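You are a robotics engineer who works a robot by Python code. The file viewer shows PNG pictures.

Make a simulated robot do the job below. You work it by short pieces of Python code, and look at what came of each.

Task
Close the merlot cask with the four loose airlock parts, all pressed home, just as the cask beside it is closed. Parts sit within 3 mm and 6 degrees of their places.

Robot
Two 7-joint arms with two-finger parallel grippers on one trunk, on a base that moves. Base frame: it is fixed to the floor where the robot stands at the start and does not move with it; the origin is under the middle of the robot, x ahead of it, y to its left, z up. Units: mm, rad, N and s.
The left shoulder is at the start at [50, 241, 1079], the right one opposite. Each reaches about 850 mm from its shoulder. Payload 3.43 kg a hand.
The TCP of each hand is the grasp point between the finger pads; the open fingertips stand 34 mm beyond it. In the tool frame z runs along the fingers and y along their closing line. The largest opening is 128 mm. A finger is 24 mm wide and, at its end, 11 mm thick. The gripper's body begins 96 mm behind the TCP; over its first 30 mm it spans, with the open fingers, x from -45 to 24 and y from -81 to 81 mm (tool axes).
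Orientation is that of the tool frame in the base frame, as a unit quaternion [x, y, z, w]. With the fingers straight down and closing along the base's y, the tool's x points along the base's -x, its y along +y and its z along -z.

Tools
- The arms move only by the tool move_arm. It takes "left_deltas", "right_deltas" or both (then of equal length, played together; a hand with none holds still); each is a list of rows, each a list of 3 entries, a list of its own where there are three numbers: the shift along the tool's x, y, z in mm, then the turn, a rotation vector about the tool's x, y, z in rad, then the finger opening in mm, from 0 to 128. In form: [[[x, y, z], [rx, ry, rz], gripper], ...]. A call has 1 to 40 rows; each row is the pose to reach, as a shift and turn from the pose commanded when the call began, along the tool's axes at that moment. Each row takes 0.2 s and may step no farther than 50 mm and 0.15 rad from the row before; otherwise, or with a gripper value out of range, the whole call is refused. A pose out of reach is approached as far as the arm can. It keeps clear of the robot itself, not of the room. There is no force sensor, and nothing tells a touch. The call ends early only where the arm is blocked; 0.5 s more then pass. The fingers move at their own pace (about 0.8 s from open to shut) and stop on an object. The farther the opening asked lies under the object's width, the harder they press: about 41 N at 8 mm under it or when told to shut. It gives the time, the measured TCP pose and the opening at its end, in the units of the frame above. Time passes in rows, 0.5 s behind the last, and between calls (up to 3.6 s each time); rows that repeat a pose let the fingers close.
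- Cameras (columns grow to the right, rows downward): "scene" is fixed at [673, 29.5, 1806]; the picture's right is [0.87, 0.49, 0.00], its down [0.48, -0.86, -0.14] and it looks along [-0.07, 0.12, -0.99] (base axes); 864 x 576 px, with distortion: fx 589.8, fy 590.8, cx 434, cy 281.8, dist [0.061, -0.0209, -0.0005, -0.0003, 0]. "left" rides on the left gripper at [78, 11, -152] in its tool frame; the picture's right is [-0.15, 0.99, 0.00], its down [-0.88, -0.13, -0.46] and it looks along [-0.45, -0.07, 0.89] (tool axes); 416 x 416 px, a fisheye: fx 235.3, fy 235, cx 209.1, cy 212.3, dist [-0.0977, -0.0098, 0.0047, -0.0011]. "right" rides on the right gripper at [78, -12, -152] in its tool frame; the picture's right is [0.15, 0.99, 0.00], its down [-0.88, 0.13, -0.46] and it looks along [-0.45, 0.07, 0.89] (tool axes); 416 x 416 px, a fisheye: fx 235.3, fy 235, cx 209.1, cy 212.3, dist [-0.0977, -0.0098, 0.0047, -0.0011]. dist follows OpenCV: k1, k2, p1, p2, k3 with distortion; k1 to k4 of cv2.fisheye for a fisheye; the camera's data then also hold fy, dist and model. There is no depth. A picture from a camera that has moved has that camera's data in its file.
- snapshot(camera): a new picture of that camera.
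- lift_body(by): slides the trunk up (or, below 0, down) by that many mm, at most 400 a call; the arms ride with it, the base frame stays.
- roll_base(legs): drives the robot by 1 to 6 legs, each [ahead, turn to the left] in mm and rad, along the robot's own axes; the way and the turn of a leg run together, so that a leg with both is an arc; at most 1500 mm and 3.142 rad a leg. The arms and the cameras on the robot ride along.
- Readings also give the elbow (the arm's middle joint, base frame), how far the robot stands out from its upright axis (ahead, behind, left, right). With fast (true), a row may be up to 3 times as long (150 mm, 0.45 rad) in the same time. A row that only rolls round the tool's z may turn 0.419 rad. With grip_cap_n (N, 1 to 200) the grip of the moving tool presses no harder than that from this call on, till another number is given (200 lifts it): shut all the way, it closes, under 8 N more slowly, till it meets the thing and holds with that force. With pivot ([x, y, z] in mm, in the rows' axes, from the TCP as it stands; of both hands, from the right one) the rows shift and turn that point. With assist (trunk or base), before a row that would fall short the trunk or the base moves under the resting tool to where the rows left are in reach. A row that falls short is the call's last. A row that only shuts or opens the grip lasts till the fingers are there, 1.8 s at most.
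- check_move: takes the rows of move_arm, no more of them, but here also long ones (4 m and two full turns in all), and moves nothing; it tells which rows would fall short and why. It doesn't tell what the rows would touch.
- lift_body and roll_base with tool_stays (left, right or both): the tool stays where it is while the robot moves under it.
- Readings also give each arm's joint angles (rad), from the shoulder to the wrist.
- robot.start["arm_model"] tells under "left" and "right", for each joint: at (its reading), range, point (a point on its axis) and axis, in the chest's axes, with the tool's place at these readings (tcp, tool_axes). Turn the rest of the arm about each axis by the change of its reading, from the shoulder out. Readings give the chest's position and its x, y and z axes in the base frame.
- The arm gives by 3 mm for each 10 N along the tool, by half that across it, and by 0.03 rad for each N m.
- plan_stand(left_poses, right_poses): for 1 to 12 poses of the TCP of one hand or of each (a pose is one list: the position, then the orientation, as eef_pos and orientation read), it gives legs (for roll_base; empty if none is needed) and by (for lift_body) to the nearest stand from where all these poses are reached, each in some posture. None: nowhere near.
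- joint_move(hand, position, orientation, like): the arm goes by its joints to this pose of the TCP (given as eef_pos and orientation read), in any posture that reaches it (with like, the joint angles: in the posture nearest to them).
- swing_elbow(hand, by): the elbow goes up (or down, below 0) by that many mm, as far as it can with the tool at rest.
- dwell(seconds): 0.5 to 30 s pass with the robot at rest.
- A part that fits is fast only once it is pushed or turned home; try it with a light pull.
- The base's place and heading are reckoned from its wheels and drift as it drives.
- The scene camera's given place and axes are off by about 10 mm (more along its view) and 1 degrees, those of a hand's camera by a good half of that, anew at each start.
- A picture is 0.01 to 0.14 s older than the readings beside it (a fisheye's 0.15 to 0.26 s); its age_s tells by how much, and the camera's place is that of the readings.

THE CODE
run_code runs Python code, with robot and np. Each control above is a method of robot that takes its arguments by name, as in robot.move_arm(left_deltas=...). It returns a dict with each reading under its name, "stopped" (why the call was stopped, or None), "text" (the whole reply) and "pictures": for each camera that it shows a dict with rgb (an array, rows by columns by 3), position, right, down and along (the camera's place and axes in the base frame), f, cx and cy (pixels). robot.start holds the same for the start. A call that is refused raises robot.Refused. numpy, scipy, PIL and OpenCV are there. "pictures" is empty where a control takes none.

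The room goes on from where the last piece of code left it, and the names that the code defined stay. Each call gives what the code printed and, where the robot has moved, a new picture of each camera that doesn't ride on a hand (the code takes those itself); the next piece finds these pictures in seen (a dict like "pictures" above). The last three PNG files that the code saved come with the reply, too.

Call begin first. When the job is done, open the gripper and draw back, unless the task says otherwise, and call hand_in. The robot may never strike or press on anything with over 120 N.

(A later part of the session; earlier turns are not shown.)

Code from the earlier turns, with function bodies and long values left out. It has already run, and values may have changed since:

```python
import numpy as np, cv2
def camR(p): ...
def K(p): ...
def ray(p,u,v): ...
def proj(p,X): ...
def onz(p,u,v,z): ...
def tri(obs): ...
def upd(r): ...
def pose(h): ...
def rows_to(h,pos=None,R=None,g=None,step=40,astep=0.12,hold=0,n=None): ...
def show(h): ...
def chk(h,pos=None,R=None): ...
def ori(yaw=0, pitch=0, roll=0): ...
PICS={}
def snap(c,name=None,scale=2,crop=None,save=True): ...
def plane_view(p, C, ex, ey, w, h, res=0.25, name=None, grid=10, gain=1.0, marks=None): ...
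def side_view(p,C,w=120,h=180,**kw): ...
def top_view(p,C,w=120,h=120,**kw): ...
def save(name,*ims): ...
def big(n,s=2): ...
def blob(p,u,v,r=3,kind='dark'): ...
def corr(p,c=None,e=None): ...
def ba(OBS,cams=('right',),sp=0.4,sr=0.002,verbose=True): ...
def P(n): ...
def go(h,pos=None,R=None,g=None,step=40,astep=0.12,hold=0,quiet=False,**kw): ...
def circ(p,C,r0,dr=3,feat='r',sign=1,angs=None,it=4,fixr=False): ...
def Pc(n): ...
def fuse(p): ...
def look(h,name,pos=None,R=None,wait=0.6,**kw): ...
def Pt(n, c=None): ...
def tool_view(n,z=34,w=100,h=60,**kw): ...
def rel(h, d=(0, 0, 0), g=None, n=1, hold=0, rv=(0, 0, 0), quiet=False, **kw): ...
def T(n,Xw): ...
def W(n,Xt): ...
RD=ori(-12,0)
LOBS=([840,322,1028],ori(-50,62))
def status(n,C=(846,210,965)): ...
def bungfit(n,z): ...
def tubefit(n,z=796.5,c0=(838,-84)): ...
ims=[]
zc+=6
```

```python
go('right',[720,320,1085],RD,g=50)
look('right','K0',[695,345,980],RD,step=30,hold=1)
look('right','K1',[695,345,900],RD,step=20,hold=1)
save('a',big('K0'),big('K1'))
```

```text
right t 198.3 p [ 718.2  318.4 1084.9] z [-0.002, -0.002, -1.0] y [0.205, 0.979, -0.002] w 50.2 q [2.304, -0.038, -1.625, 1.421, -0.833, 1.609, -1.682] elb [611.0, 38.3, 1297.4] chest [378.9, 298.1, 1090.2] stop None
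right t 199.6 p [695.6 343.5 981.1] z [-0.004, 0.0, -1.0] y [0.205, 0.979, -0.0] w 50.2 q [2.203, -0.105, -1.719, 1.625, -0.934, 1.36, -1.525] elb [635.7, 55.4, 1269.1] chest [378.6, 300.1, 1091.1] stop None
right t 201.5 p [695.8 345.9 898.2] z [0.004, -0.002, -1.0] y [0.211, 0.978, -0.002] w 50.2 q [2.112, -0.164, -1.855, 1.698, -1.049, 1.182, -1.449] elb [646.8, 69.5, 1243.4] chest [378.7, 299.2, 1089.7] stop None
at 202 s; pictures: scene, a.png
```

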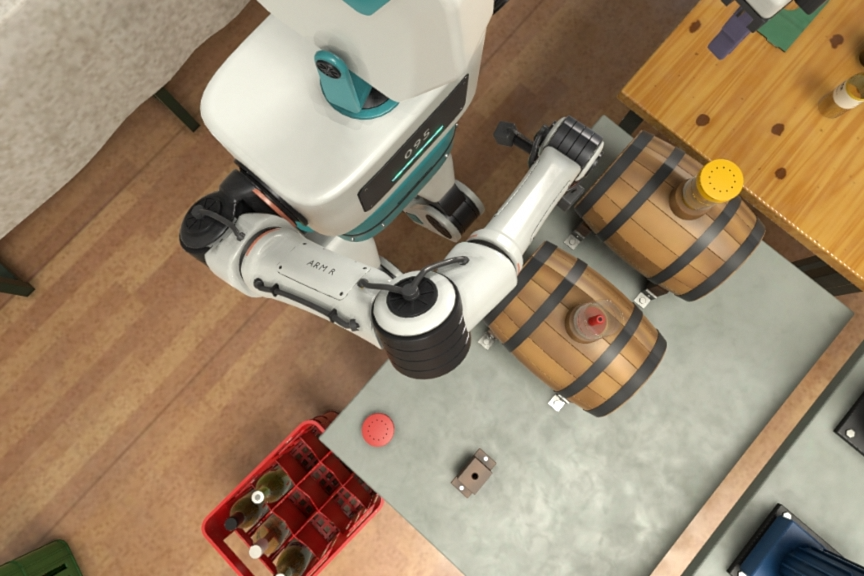

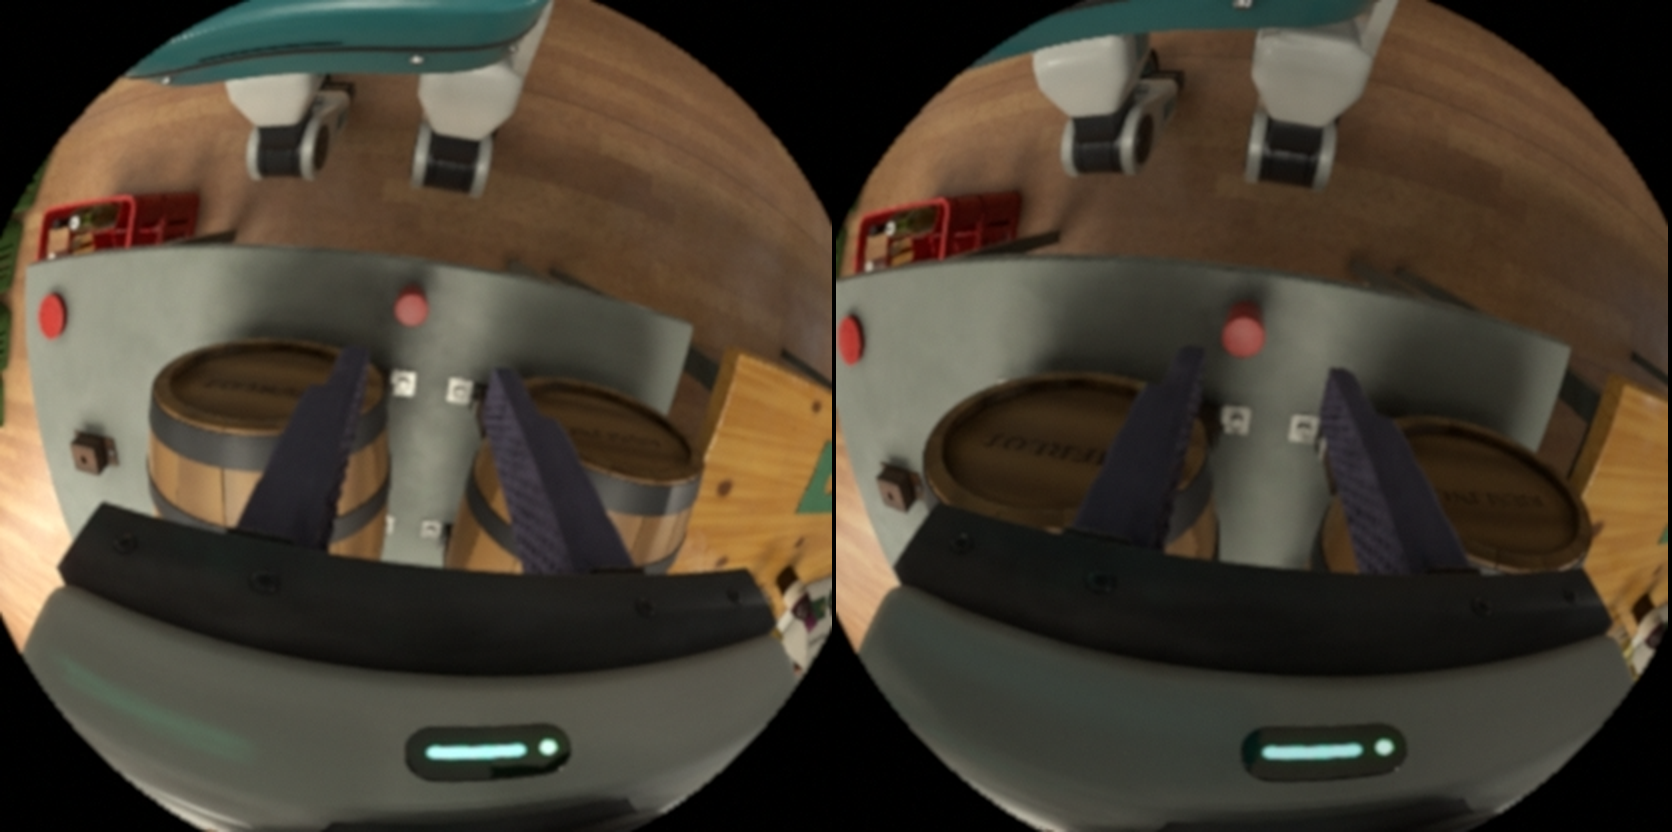

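```python
def px(U,V,s): return (U+.5)/s-.5,(V+.5)/s-.5
obs=[(Pc('K0'),*px(411,310,2)),(Pc('K1'),*px(1243-836,338,2)),(Pc('A7'),*px(1151,607,3)),(Pc('A10'),*px(1532-836,123,2)),(Pc('A8'),*px(1513-836,211,2)),(Pc('B1'),*px(372,139,2)),(Pc('B6'),*px(336,289,2))]
bell,r=tri(obs); print(bell,r)
for n in ('K0','K1'): print(circ(Pc(n),bell,12.5,3,'red',-1,angs=np.arange(-110,110,6)))
save('a',side_view(Pc('A6'),[bell[0],bell[1],745],70,90,res=0.16,grid=5,gain=1.3),side_view(Pc('A7'),[bell[0],bell[1],745],70,90,res=0.16,grid=5,gain=1.3),top_view(Pc('K1'),bell,70,90,res=0.16,grid=5))
eu=np.array([0.981,-0.194,0]); ev=np.array([0.194,0.981,0])
Hc=np.array([845.8,210.2,830])
save('b',*[plane_view(Pc(n),Hc-125*eu,-ev,[0,0,1],260,260,res=0.5,grid=20,gain=2) for n in ('K0','K1')],plane_view(Pc('A11'),Hc+[0,0,85]-60*eu,eu,ev,260,260,res=0.5,grid=20))
print((bell-Hc)@eu,(bell-Hc)@ev)
```

```text
[702.8 334.7 769.6] [0.7 0.2 1.1 2.  0.7 0.6 1.1]
(array([701.8, 334.8, 769.6]), np.float64(13.222095722063127), np.float64(0.10078298026684251))
(array([702.1, 334.9, 769.6]), np.float64(13.136684616801762), np.float64(0.09547470646168144))
-164.44896734266163 94.40025226904906
at 202 s; pictures: a.png, b.png
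```

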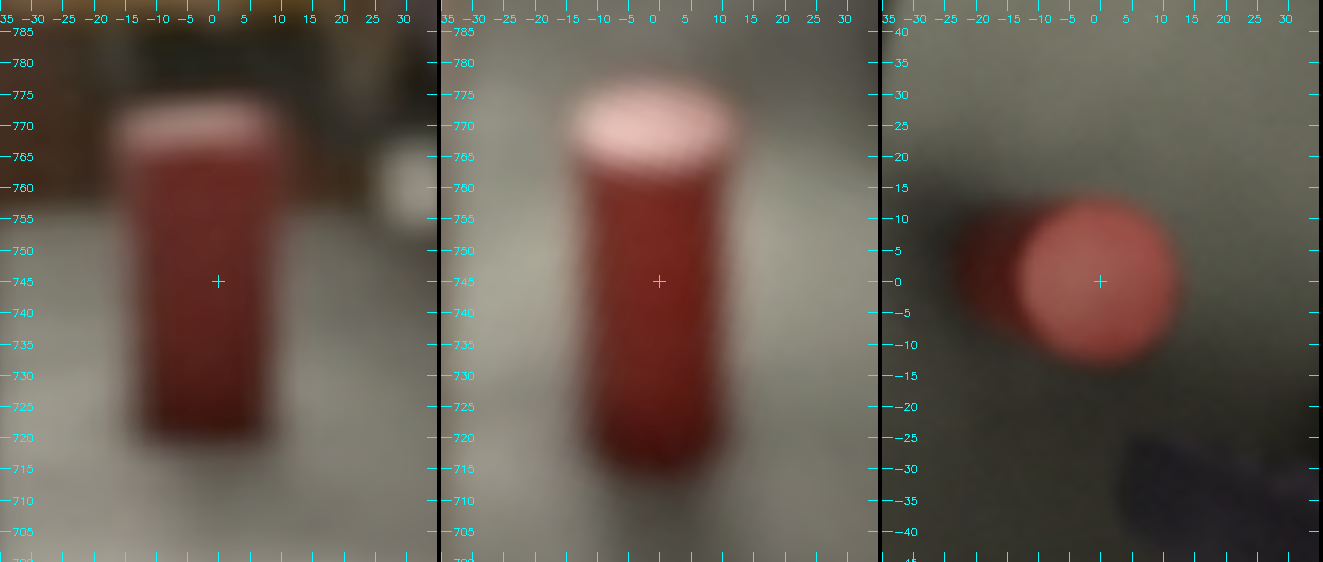

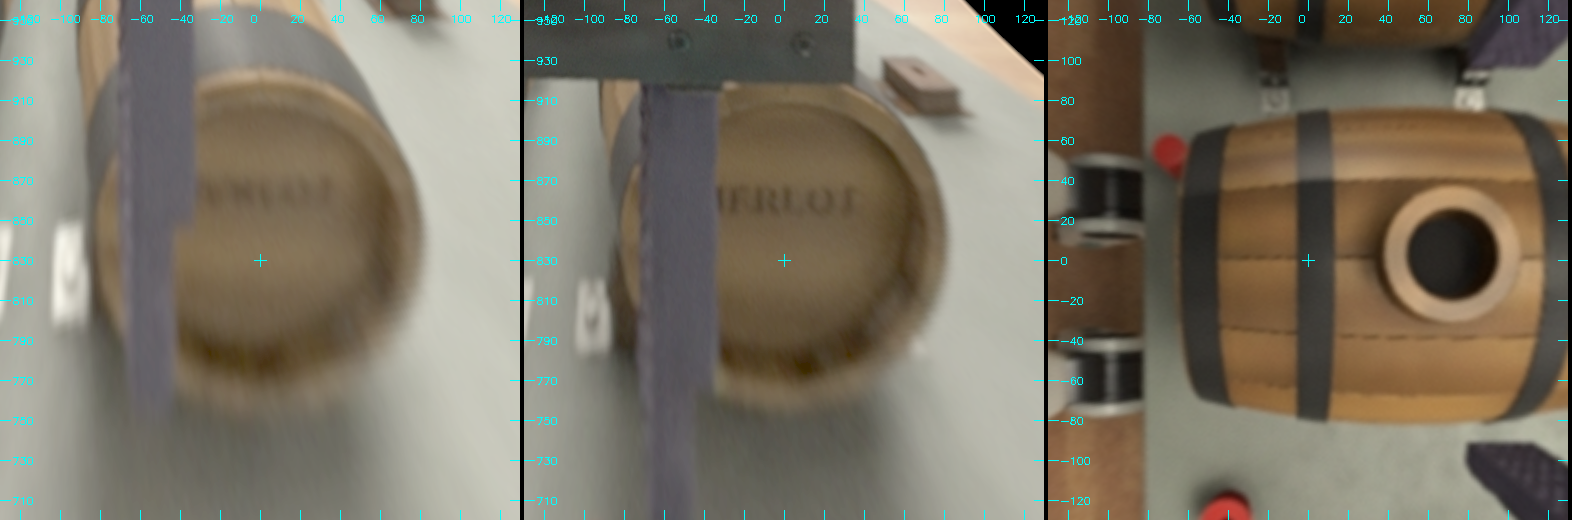

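```python
RB=ori(-12,5); zt=RB.as_matrix()[:,2]
bell=np.array([702.2,334.8,769.6])
gp=bell-[0,0,4]   # point on the bell's axis that goes to tool (0,0,30)
tcp=gp-30*zt; print(tcp)
look('right','K2',tcp+[0,0,45],RB,step=15,hold=1)
c,r,e=circ(Pc('K2'),bell,13,3,'red',-1,angs=np.arange(-110,110,6)); print(c,r,T('K2',c))
look('right','K3',tcp+[0,0,16],RB,step=10,hold=1)
c,r,e=circ(Pc('K3'),bell,13,3,'red',-1,angs=np.arange(-110,110,6)); print(c,r,T('K3',c),PICS['K3']['tp'])
save('a',big('K3'),top_view(Pc('K3'),bell,70,70,res=0.1,grid=5,gain=1.4))
```

```text
[699.6 335.3 795.5]
right t 203.4 p [699.9 336.9 841.5] z [0.081, -0.017, -0.997] y [0.211, 0.977, 0.001] w 50.2 q [2.087, -0.215, -1.988, 1.773, -1.196, 1.019, -1.337] elb [652.9, 83.5, 1229.4] chest [378.3, 299.0, 1088.7] stop None
[701.5 335.1 769.6] 13.145686447441337 [ 3.4 -1.4 72.1]
right t 205.3 p [699.3 335.6 810.3] z [0.092, -0.024, -0.995] y [0.207, 0.978, -0.004] w 50.2 q [2.044, -0.257, -2.051, 1.772, -1.26, 0.965, -1.293] elb [659.4, 93.7, 1212.5] chest [378.3, 299.1, 1088.7] stop None
[701.3 335.3 769.6] 12.971556441388708 [ 1.2  0.5 41.1] [698.7 335.5 810.6]
at 206 s; pictures: scene, a.png
```

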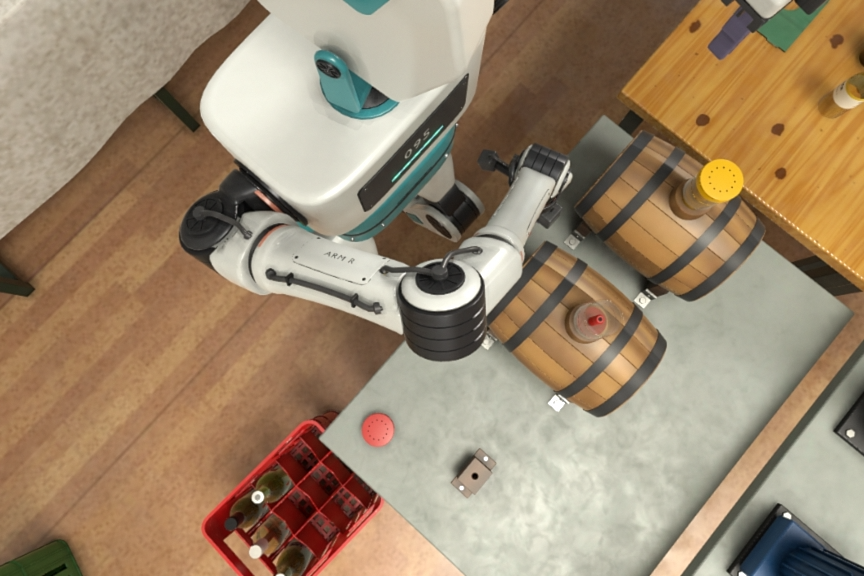

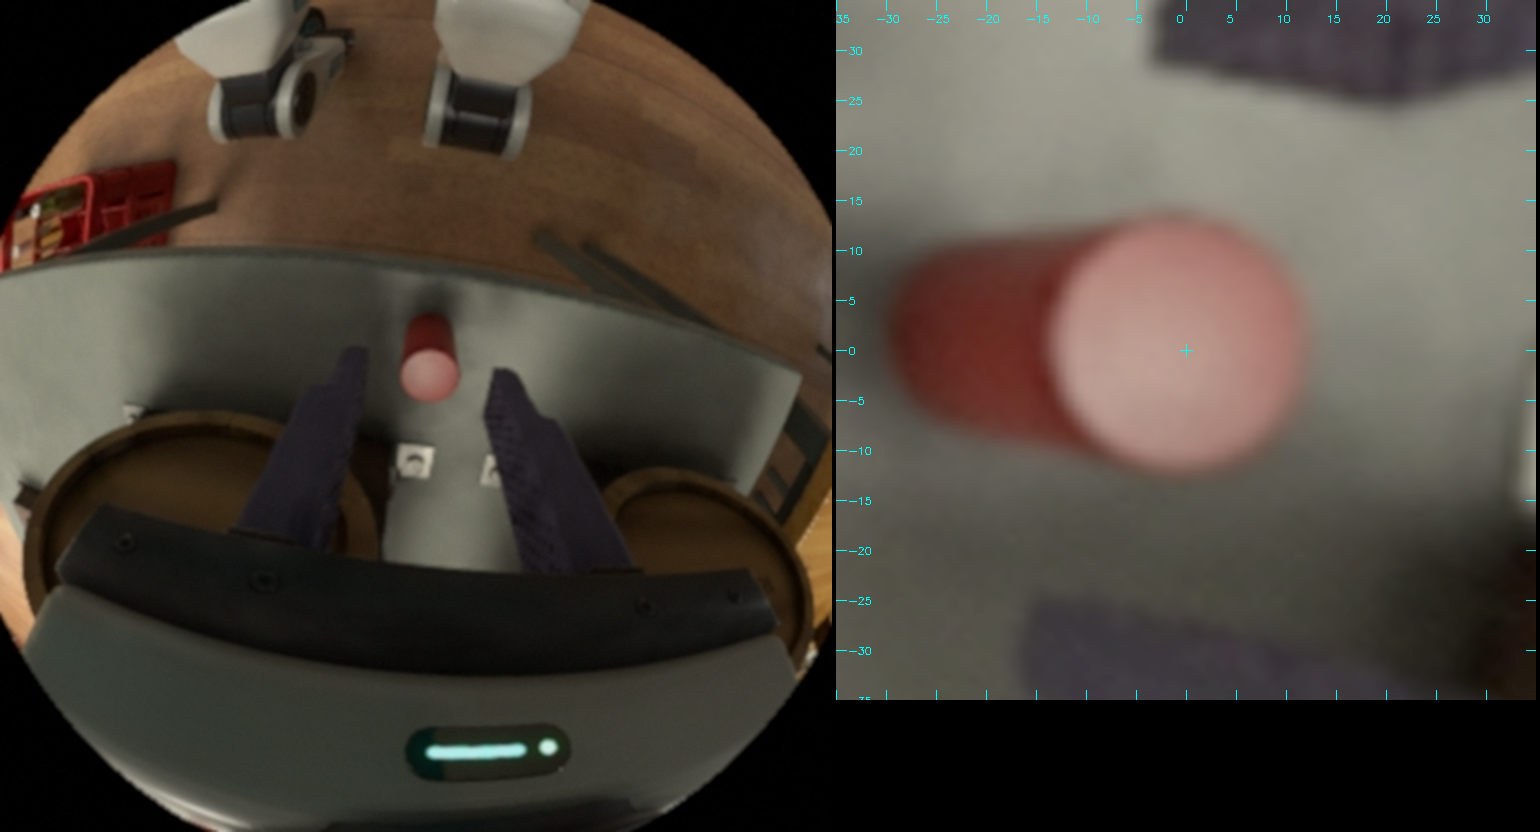

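```python
rel('right',[0,0.3,-16],n=3,hold=1,g=40)
look('right','K4')
c,r,e=circ(Pc('K4'),bell,13,3,'red',-1,angs=np.arange(-110,110,6)); print(c,r,T('K4',c),PICS['K4']['tp'])
rel('right',g=32,hold=2)
rel('right',g=10,hold=7,grip_cap_n=15)
look('right','K5')
rel('right',[0,0,40],n=5,hold=1)
look('right','K6')
save('a',*[tool_view(n,z=26,w=70,h=90,res=0.14,grid=5,gain=1.6) for n in ('K4','K5','K6')])
```

```text
right t 206.9 p [699.4 334.  793.7] z [0.09, -0.025, -0.996] y [0.205, 0.979, -0.006] w 40.2 q [1.97, -0.253, -2.051, 1.761, -1.337, 0.99, -1.264] elb [670.0, 87.8, 1193.3] chest [378.4, 298.9, 1088.2] stop None
[701.6 334.7 769.6] 12.936661213857644 [ 0.1  0.2 24.7] [699.5 335.1 794.2]
right t 208.7 p [699.3 333.9 793.7] z [0.09, -0.023, -0.996] y [0.205, 0.979, -0.004] w 32.1 q [1.972, -0.253, -2.051, 1.761, -1.337, 0.99, -1.264] elb [673.6, 92.5, 1194.6] chest [378.4, 298.9, 1088.2] stop None
right t 211.3 p [699.3 333.9 793.7] z [0.09, -0.023, -0.996] y [0.205, 0.979, -0.004] w 25.5 q [1.972, -0.253, -2.051, 1.761, -1.337, 0.99, -1.264] elb [673.6, 92.5, 1194.6] chest [378.4, 298.9, 1088.2] stop None
right t 213.3 p [699.4 334.8 834. ] z [0.09, -0.023, -0.996] y [0.205, 0.979, -0.004] w 25.5 q [2.032, -0.204, -1.967, 1.78, -1.272, 1.063, -1.302] elb [663.8, 77.3, 1219.1] chest [378.4, 299.0, 1088.2] stop None
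at 214 s; pictures: scene, a.png
```

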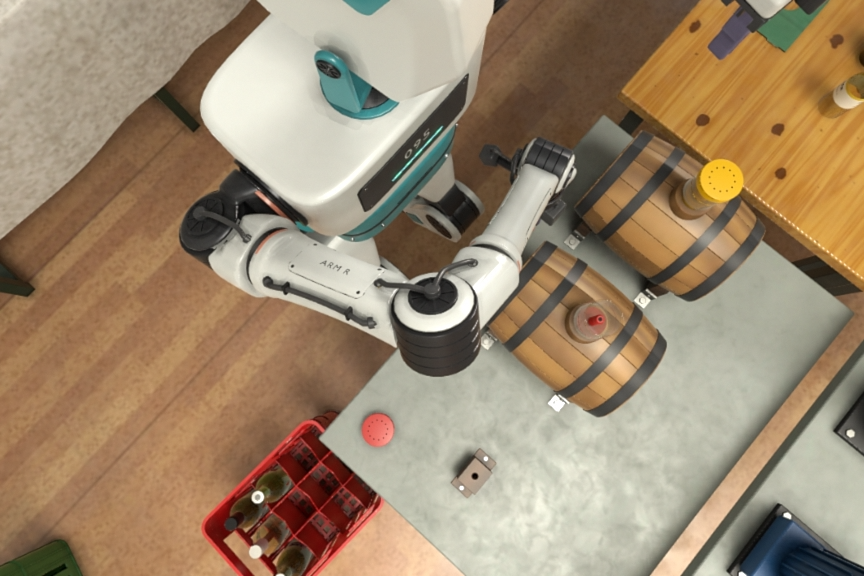

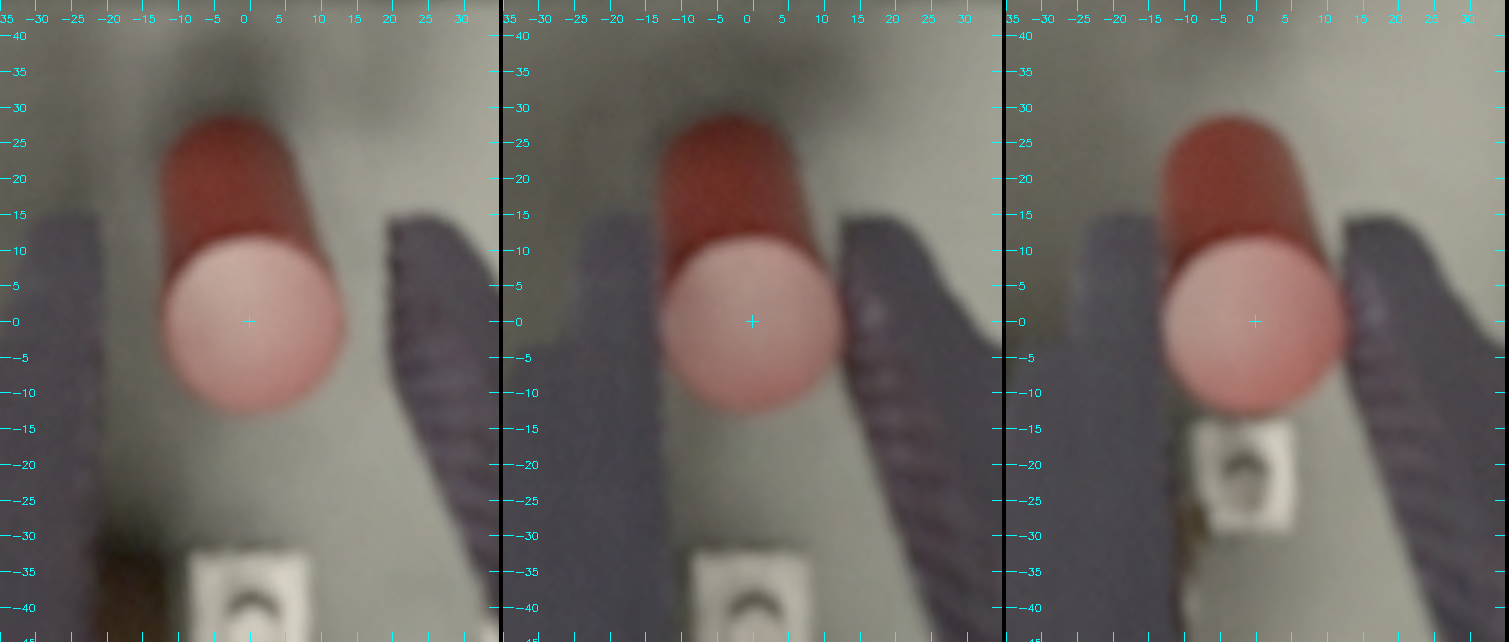

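```python
Rg=PICS['K5']['tR']; ax=Rg.inv().apply([0,0,-1]); btop=np.array([0.1,-0.1,25.]); bbot=btop+51*ax; print(ax.round(3).tolist(),bbot)
go('right',[697,335,1000],Rg,step=25)
go('right',[730,300,1135],Rg,step=25)
TUBE=np.array([845.4,209.9,1015.3])
go('right',np.array([TUBE[0],TUBE[1],1055])-Rg.apply(bbot),Rg,step=25,hold=1)
go('left',[800,350,1120],ori(-45,40))
look('left','O40',*LOBS)
im=status('40',C=(846,210,1040))
print(W('G40',bbot),W('G40',btop))
save('a',side_view(Pc('O40'),[TUBE[0],TUBE[1],1050],80,130,res=0.16,grid=5,gain=1.2),big('G40'))
```

```text
[0.093, 0.004, 0.996] [ 4.8  0.1 75.8]
right t 215.8 p [ 694.9  335.8 1001.3] z [0.092, -0.024, -0.995] y [0.205, 0.979, -0.004] w 25.5 q [2.251, -0.079, -1.669, 1.679, -0.995, 1.391, -1.461] elb [625.0, 50.5, 1283.2] chest [378.5, 299.0, 1088.4] stop None
right t 217.5 p [ 733.4  299.3 1135.2] z [0.089, -0.017, -0.996] y [0.201, 0.98, 0.001] w 25.5 q [2.349, -0.005, -1.552, 1.356, -0.897, 1.719, -1.716] elb [601.1, 26.4, 1306.5] chest [378.4, 299.0, 1089.1] stop None
right t 219.2 p [ 840.8  208.8 1129.4] z [0.09, -0.025, -0.996] y [0.203, 0.979, -0.007] w 25.5 q [2.224, 0.061, -1.66, 1.089, -1.052, 1.785, -2.079] elb [624.4, 4.6, 1278.5] chest [378.4, 299.0, 1088.8] stop None
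left t 221.1 p [ 800.   347.6 1119.7] z [0.453, -0.452, -0.769] y [0.706, 0.708, -0.0] w 0.0 q [2.517, 0.976, -1.789, 2.201, -1.243, 1.175, -2.445] elb [637.1, 745.7, 1240.2] chest [379.3, 298.9, 1087.7] stop None
left t 222.4 p [ 842.   321.4 1029.8] z [0.572, -0.675, -0.466] y [0.764, 0.646, 0.001] w 0.0 q [2.14, 1.173, -1.951, 2.459, -2.175, 0.681, -2.128] elb [649.1, 772.2, 1156.5] chest [379.2, 298.8, 1087.8] stop None
   fused [ 840.5  209.7 1129.3]
[ 842.9  208.9 1053.4] [ 842.7  209.  1104.4]
at 223 s; pictures: scene, a.png
```

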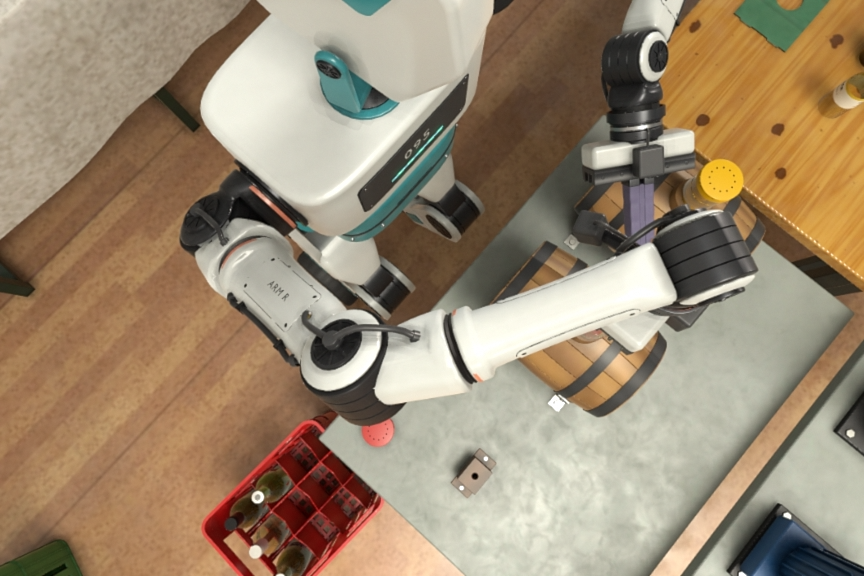

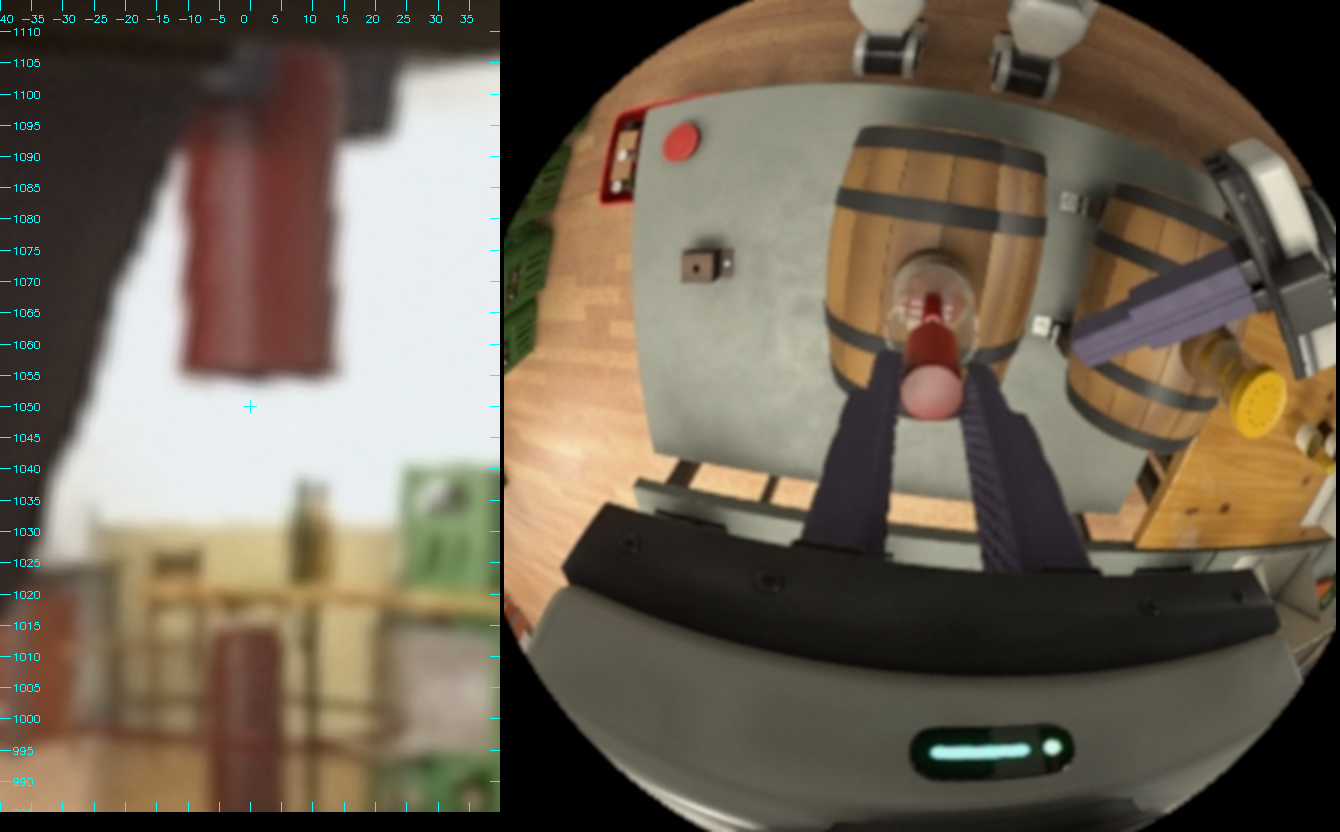

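```python
rel('right',[2.2,0.8,-32],n=5,hold=1)
im=status('41',C=(TUBE[0],TUBE[1],1030))
print(W('G41',bbot),W('G41',btop))
save('a',im,top_view(Pc('G41'),TUBE,70,70,res=0.125,grid=5,gain=1.3,marks=[[TUBE[0],TUBE[1],z] for z in (975,985,995,1005)]))
```

```text
right t 224.8 p [ 843.8  210.2 1098.6] z [0.092, -0.025, -0.995] y [0.203, 0.979, -0.006] w 25.5 q [2.194, 0.089, -1.696, 1.176, -1.059, 1.71, -2.046] elb [629.3, -4.6, 1269.3] chest [379.9, 299.1, 1090.8] stop None
   fused [ 843.2  210.  1098.5]
[ 845.5  209.1 1022.6] [ 845.4  209.2 1073.6]
at 225 s; pictures: scene, a.png
```

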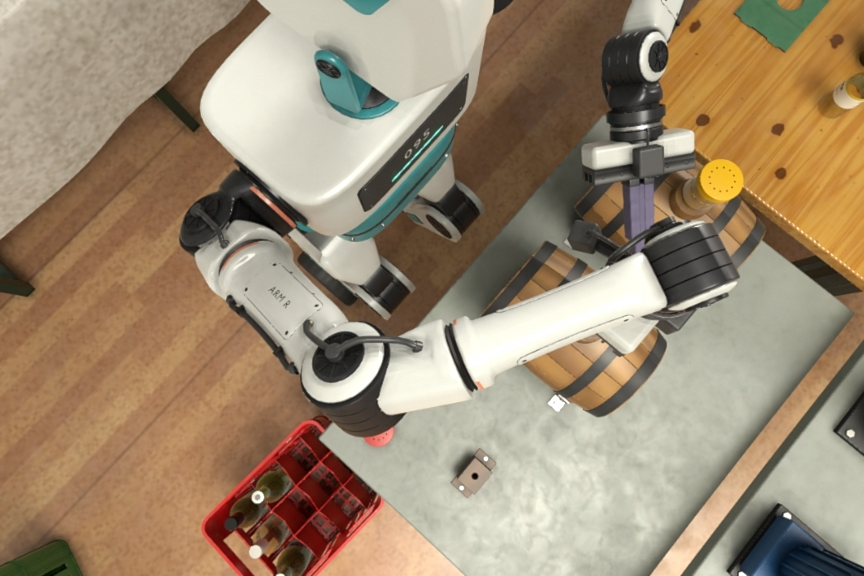

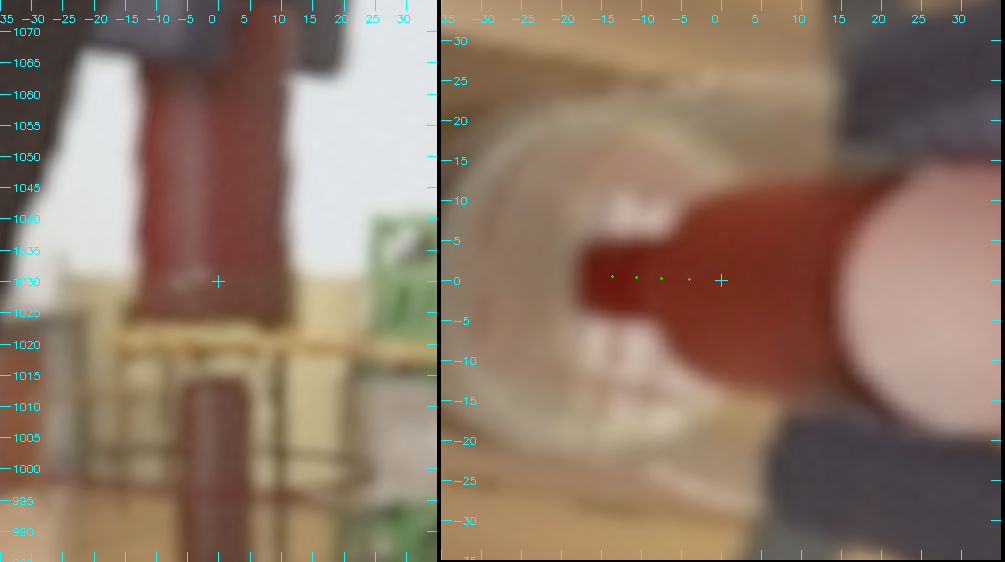

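```python
rel('right',[0,0.7,-13],n=4,hold=1)
i1=status('42',C=(TUBE[0],TUBE[1],1015)); print(W('G42',bbot))
assert PICS['G42']['tp'][2]<1087.5
rel('right',[0,0,1068.3-PICS['G42']['tp'][2]],n=5,hold=1)
i2=status('43',C=(TUBE[0],TUBE[1],1015)); print(W('G43',bbot))
save('a',i1,i2,top_view(Pc('G43'),[TUBE[0],TUBE[1],1031],70,70,res=0.125,grid=5,gain=1.3))
```

```text
right t 226.6 p [ 843.3  210.8 1086.4] z [0.092, -0.025, -0.995] y [0.203, 0.979, -0.006] w 25.5 q [2.178, 0.098, -1.702, 1.215, -1.072, 1.684, -2.025] elb [630.9, -8.5, 1263.9] chest [379.9, 299.2, 1090.8] stop None
   fused [ 842.4  211.2 1085.2]
[ 844.6  210.4 1009.3]
right t 228.4 p [ 842.5  210.9 1067.1] z [0.092, -0.025, -0.995] y [0.203, 0.979, -0.006] w 25.5 q [2.154, 0.11, -1.712, 1.257, -1.089, 1.651, -2.005] elb [634.2, -10.8, 1258.0] chest [379.9, 299.2, 1090.8] stop None
   fused [ 842.9  210.7 1067.3]
[845.2 209.8 991.4]
at 229 s; pictures: scene, a.png
```

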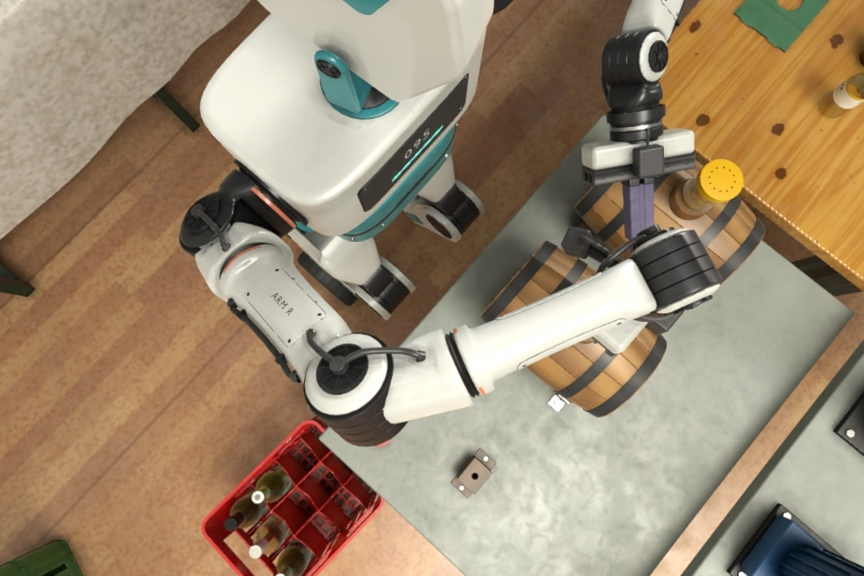

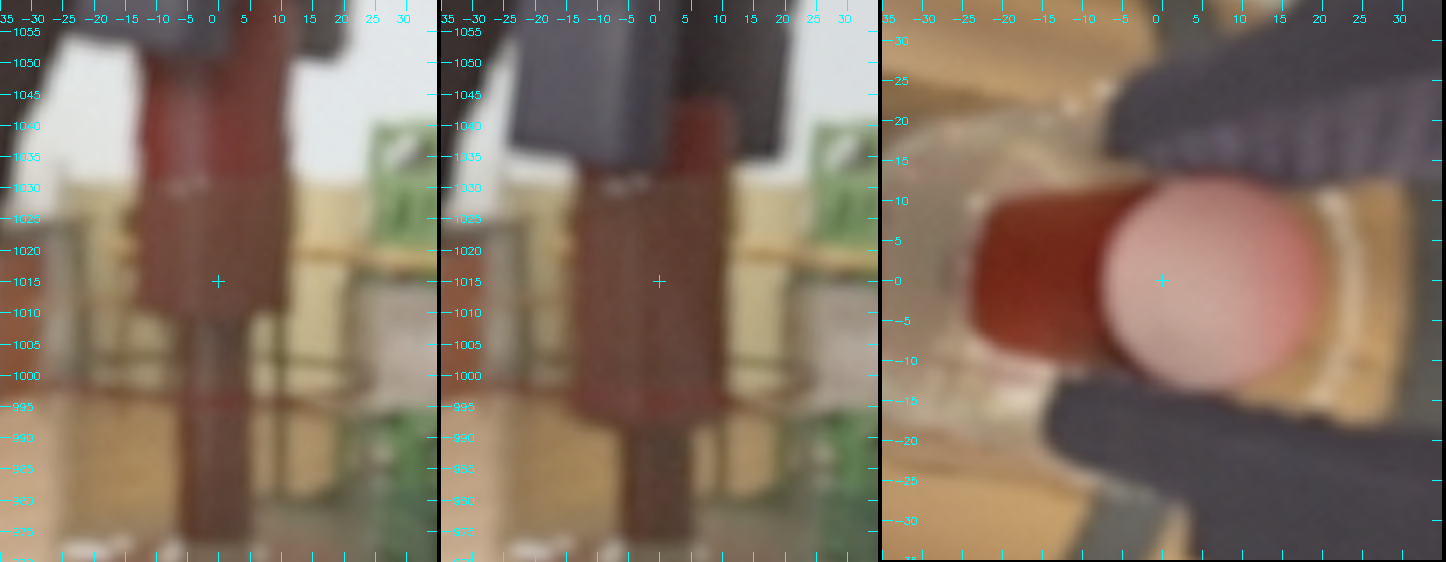

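```python
rel('right',hold=2,grip_cap_n=3)
rel('right',g=31,hold=4)
rel('right',[0,0,20],n=3,g=50,hold=1)
i1=status('44',C=(TUBE[0],TUBE[1],1000))
for z in (1023,1025.5,1028): print(circ(Pc('G44'),[TUBE[0],TUBE[1],z],13,3,'red',-1,angs=np.arange(-110,110,6)))
save('a',side_view(Pc('O44'),[TUBE[0],TUBE[1],995],80,100,res=0.125,grid=5,gain=1.3),top_view(Pc('G44'),[TUBE[0],TUBE[1],1025.5],80,80,res=0.1,grid=5,gain=1.3))
```

```text
right t 229.6 p [ 842.6  210.7 1066.8] z [0.092, -0.025, -0.995] y [0.203, 0.979, -0.006] w 25.5 q [2.154, 0.11, -1.712, 1.257, -1.089, 1.651, -2.005] elb [631.3, -11.1, 1259.1] chest [379.9, 299.1, 1090.8] stop None
right t 231.1 p [ 842.6  210.7 1066.8] z [0.092, -0.025, -0.995] y [0.203, 0.979, -0.006] w 30.4 q [2.154, 0.11, -1.712, 1.257, -1.089, 1.651, -2.005] elb [631.3, -11.1, 1259.1] chest [379.9, 299.1, 1090.8] stop None
right t 232.0 p [ 843.3  210.3 1088.5] z [0.092, -0.024, -0.995] y [0.205, 0.979, -0.004] w 49.8 q [2.176, 0.096, -1.695, 1.204, -1.075, 1.693, -2.028] elb [630.2, -7.4, 1261.0] chest [379.8, 299.2, 1090.8] stop None
   fused [ 844.2  210.6 1087.6]
(array([ 847.3,  209.1, 1023. ]), np.float64(13.301635981680844), np.float64(0.08298172303735285))
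(array([ 846.2,  209.1, 1025.5]), np.float64(13.139154327297161), np.float64(0.08253014035074457))
(array([ 845.1,  209.2, 1028. ]), np.float64(12.97677735484643), np.float64(0.0811065761348928))
at 233 s; pictures: scene, a.png
```

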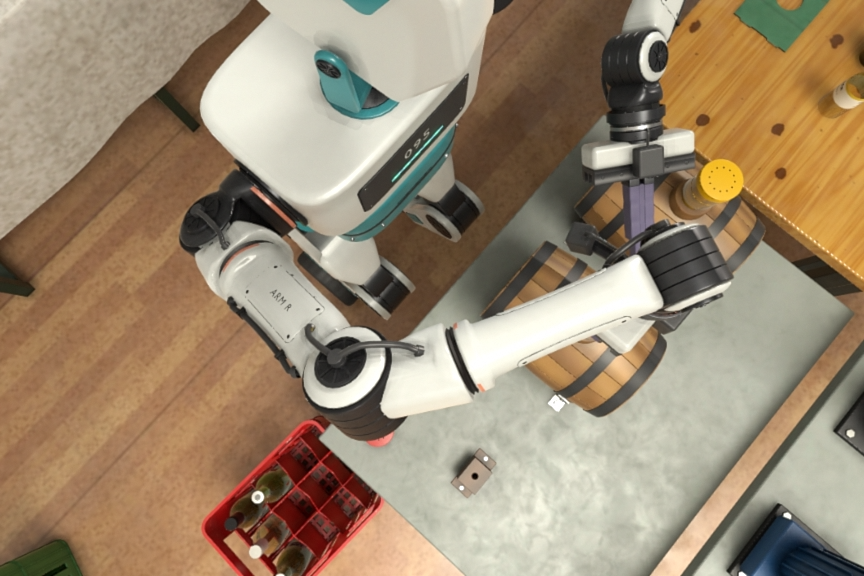

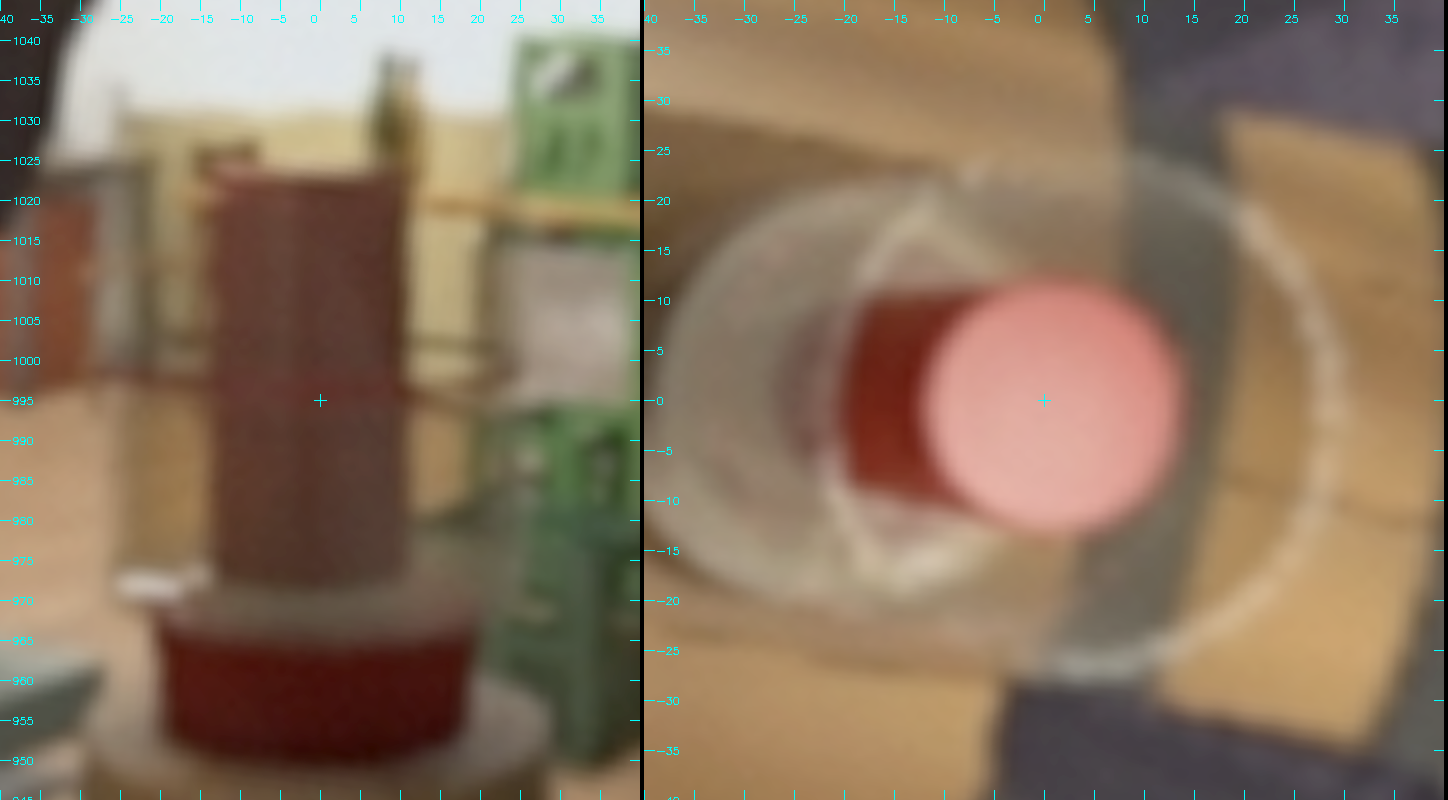

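```python
go('right',[845.6,209.8,1088],RD,g=0,hold=5,grip_cap_n=20)
look('right','G45',[845.6,209.8,1070],RD,step=8,hold=1)
tp=PICS['G45']['tp']; print(tp)
d=np.array([845.7,209.6,1060])-tp
rel('right',d,n=3,hold=1); zc=1060
ims=[status('46',C=(TUBE[0],TUBE[1],1005))]
rel('right',[0,0,-4],n=3,hold=1); zc-=4; ims.append(status('47',C=(TUBE[0],TUBE[1],1005)))
rel('right',[0,0,-5],n=3,hold=2); zc-=5; ims.append(status('48',C=(TUBE[0],TUBE[1],1005)))
save('a',*ims)
```

```text
right t 234.2 p [ 845.   210.6 1088.1] z [-0.002, 0.0, -1.0] y [0.211, 0.978, -0.0] w 14.3 q [2.14, 0.051, -1.686, 1.07, -1.028, 1.772, -2.087] elb [638.6, 0.8, 1254.9] chest [379.9, 299.2, 1090.8] stop None
right t 235.5 p [ 847.2  211.  1069.6] z [-0.002, 0.0, -1.0] y [0.211, 0.978, -0.0] w 0.1 q [2.114, 0.07, -1.695, 1.122, -1.045, 1.735, -2.068] elb [641.4, -0.8, 1248.0] chest [379.9, 299.1, 1090.8] stop None
[ 846.7  210.7 1069.7]
right t 237.2 p [ 844.6  209.8 1060.9] z [-0.002, 0.0, -1.0] y [0.211, 0.978, -0.0] w 0.1 q [2.101, 0.084, -1.7, 1.155, -1.054, 1.716, -2.056] elb [642.8, -4.6, 1245.2] chest [379.9, 299.1, 1090.8] stop None
   fused [ 844.6  209.6 1060.9]
right t 238.6 p [ 845.2  209.4 1059.4] z [0.0, 0.002, -1.0] y [0.211, 0.978, 0.002] w 0.1 q [2.098, 0.086, -1.7, 1.161, -1.056, 1.709, -2.051] elb [638.9, -8.6, 1245.2] chest [379.7, 299.2, 1090.9] stop None
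   fused [ 845.   209.1 1059.2]
right t 240.2 p [ 844.9  209.2 1059.2] z [0.002, 0.002, -1.0] y [0.211, 0.978, 0.002] w 0.1 q [2.096, 0.091, -1.698, 1.166, -1.058, 1.705, -2.049] elb [643.1, -7.2, 1243.3] chest [378.1, 299.5, 1090.6] stop None
   fused [ 844.7  209.4 1058.6]
at 241 s; pictures: scene, a.png
```

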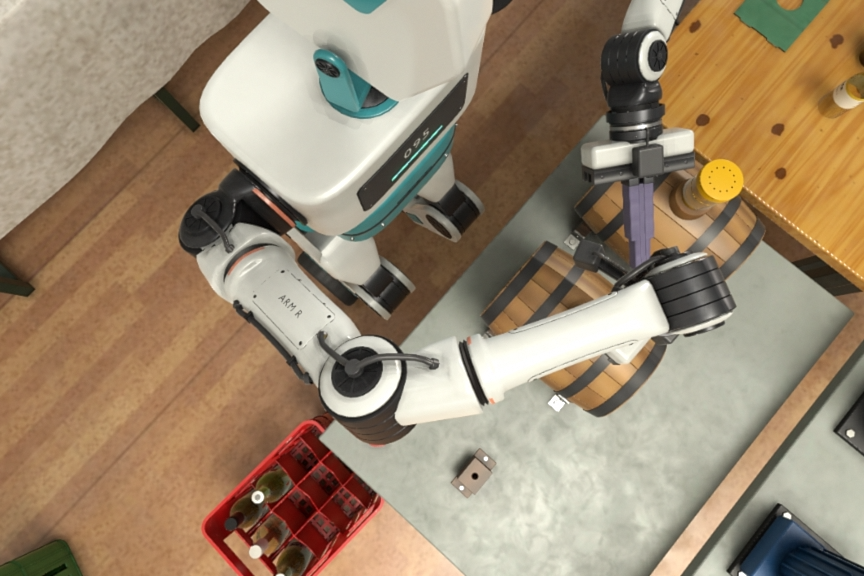

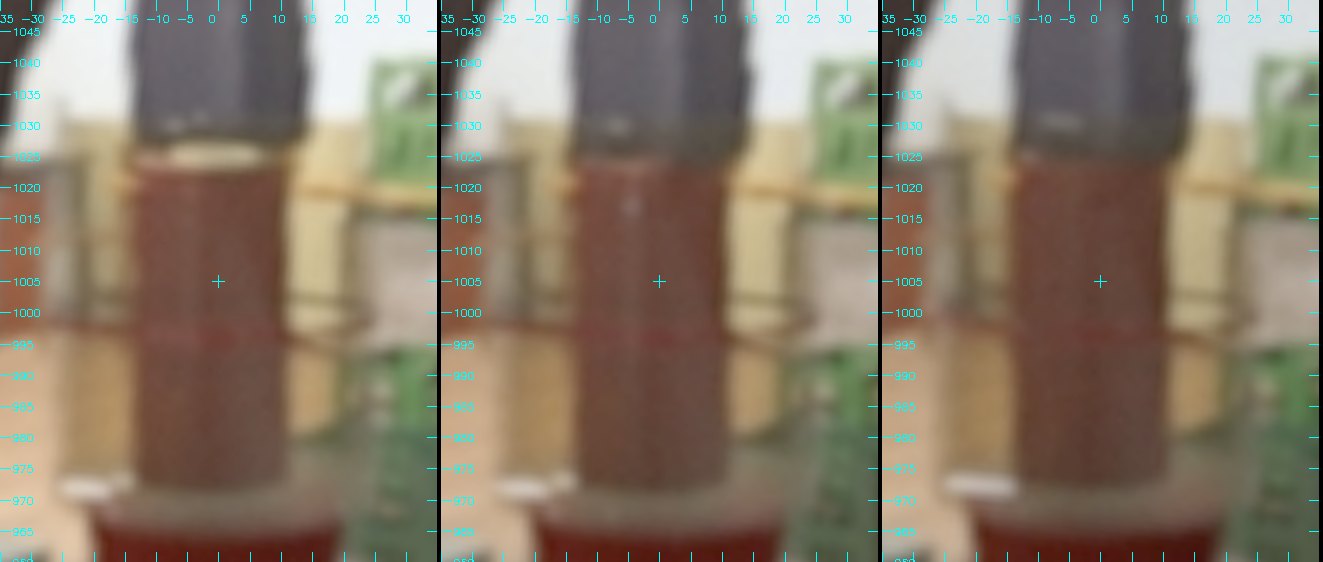

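```python
rel('right',[0,0,10],n=4); rel('right',[0,0,25],n=3); rel('right',g=90,hold=4,grip_cap_n=200)
i1=status('49',C=(TUBE[0],TUBE[1],1000))
p=Pc('G49')
print('bell',circ(p,[TUBE[0],TUBE[1],1024.7],13,3,'red',-1,angs=np.arange(-110,110,6)))
save('a',side_view(Pc('O49'),[TUBE[0],TUBE[1],995],80,100,res=0.125,grid=5,gain=1.3),top_view(p,[TUBE[0],TUBE[1],1031],80,80,res=0.1,grid=5,gain=1.3,marks=[[TUBE[0]+25*np.cos(a),TUBE[1]+25*np.sin(a),1031] for a in np.arange(0,6.28,0.3)]))
go('right',[760,20,1085],RD)
go('right',[680,-90,950],RD)
CAP=np.array([652.8,-104.3,732])
look('right','C0',[CAP[0],CAP[1],800],RD,step=25,hold=1)
c,r,e=circ(Pc('C0'),CAP,29,3,'red',-1,angs=np.arange(-110,110,6)); print(c,r,e)
save('b',big('C0'),top_view(Pc('C0'),CAP,80,80,res=0.1,grid=5))
```

```text
right t 241.9 p [ 845.6  208.6 1063. ] z [-0.002, -0.002, -1.0] y [0.211, 0.978, -0.002] w 0.1 q [2.112, 0.084, -1.716, 1.154, -1.04, 1.707, -2.061] elb [641.7, -3.8, 1246.2] chest [379.8, 299.0, 1091.3] stop None
right t 242.9 p [ 845.5  209.3 1085.7] z [-0.002, -0.002, -1.0] y [0.211, 0.978, -0.002] w 0.1 q [2.14, 0.059, -1.693, 1.084, -1.025, 1.763, -2.087] elb [637.2, 1.9, 1256.2] chest [379.9, 299.1, 1091.2] stop None
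right t 244.9 p [ 844.3  208.7 1085.7] z [-0.002, -0.002, -1.0] y [0.209, 0.978, -0.002] w 90.1 q [2.138, 0.061, -1.693, 1.087, -1.026, 1.761, -2.086] elb [637.2, 1.9, 1256.2] chest [379.9, 299.0, 1091.2] stop None
   fused [ 844.2  208.8 1086.2]
bell (array([ 845.1,  208.8, 1024.7]), np.float64(13.05060373249911), np.float64(0.06843613156729944))
right t 247.1 p [ 762.5   20.8 1087.3] z [0.006, 0.003, -1.0] y [0.209, 0.978, 0.005] w 90.1 q [2.215, 0.7, -1.702, 1.63, -1.059, 1.817, -2.166] elb [539.6, -169.6, 1238.0] chest [378.6, 300.3, 1089.5] stop None
right t 248.5 p [680.2 -90.1 949. ] z [0.002, -0.0, -1.0] y [0.205, 0.979, 0.0] w 90.1 q [2.073, 1.239, -1.819, 2.07, -1.321, 1.693, -2.304] elb [428.2, -251.5, 1140.8] chest [378.7, 300.4, 1089.6] stop None
right t 250.4 p [ 651.  -106.   798.5] z [-0.004, 0.0, -1.0] y [0.209, 0.978, -0.0] w 90.1 q [1.744, 1.367, -1.979, 2.173, -1.677, 1.358, -2.32] elb [401.6, -257.5, 1101.9] chest [378.9, 298.9, 1095.4] stop None
[ 652.7 -104.5  732. ] 29.103052686492095 0.06427991389043441
at 251 s; pictures: scene, a.png, b.png
```

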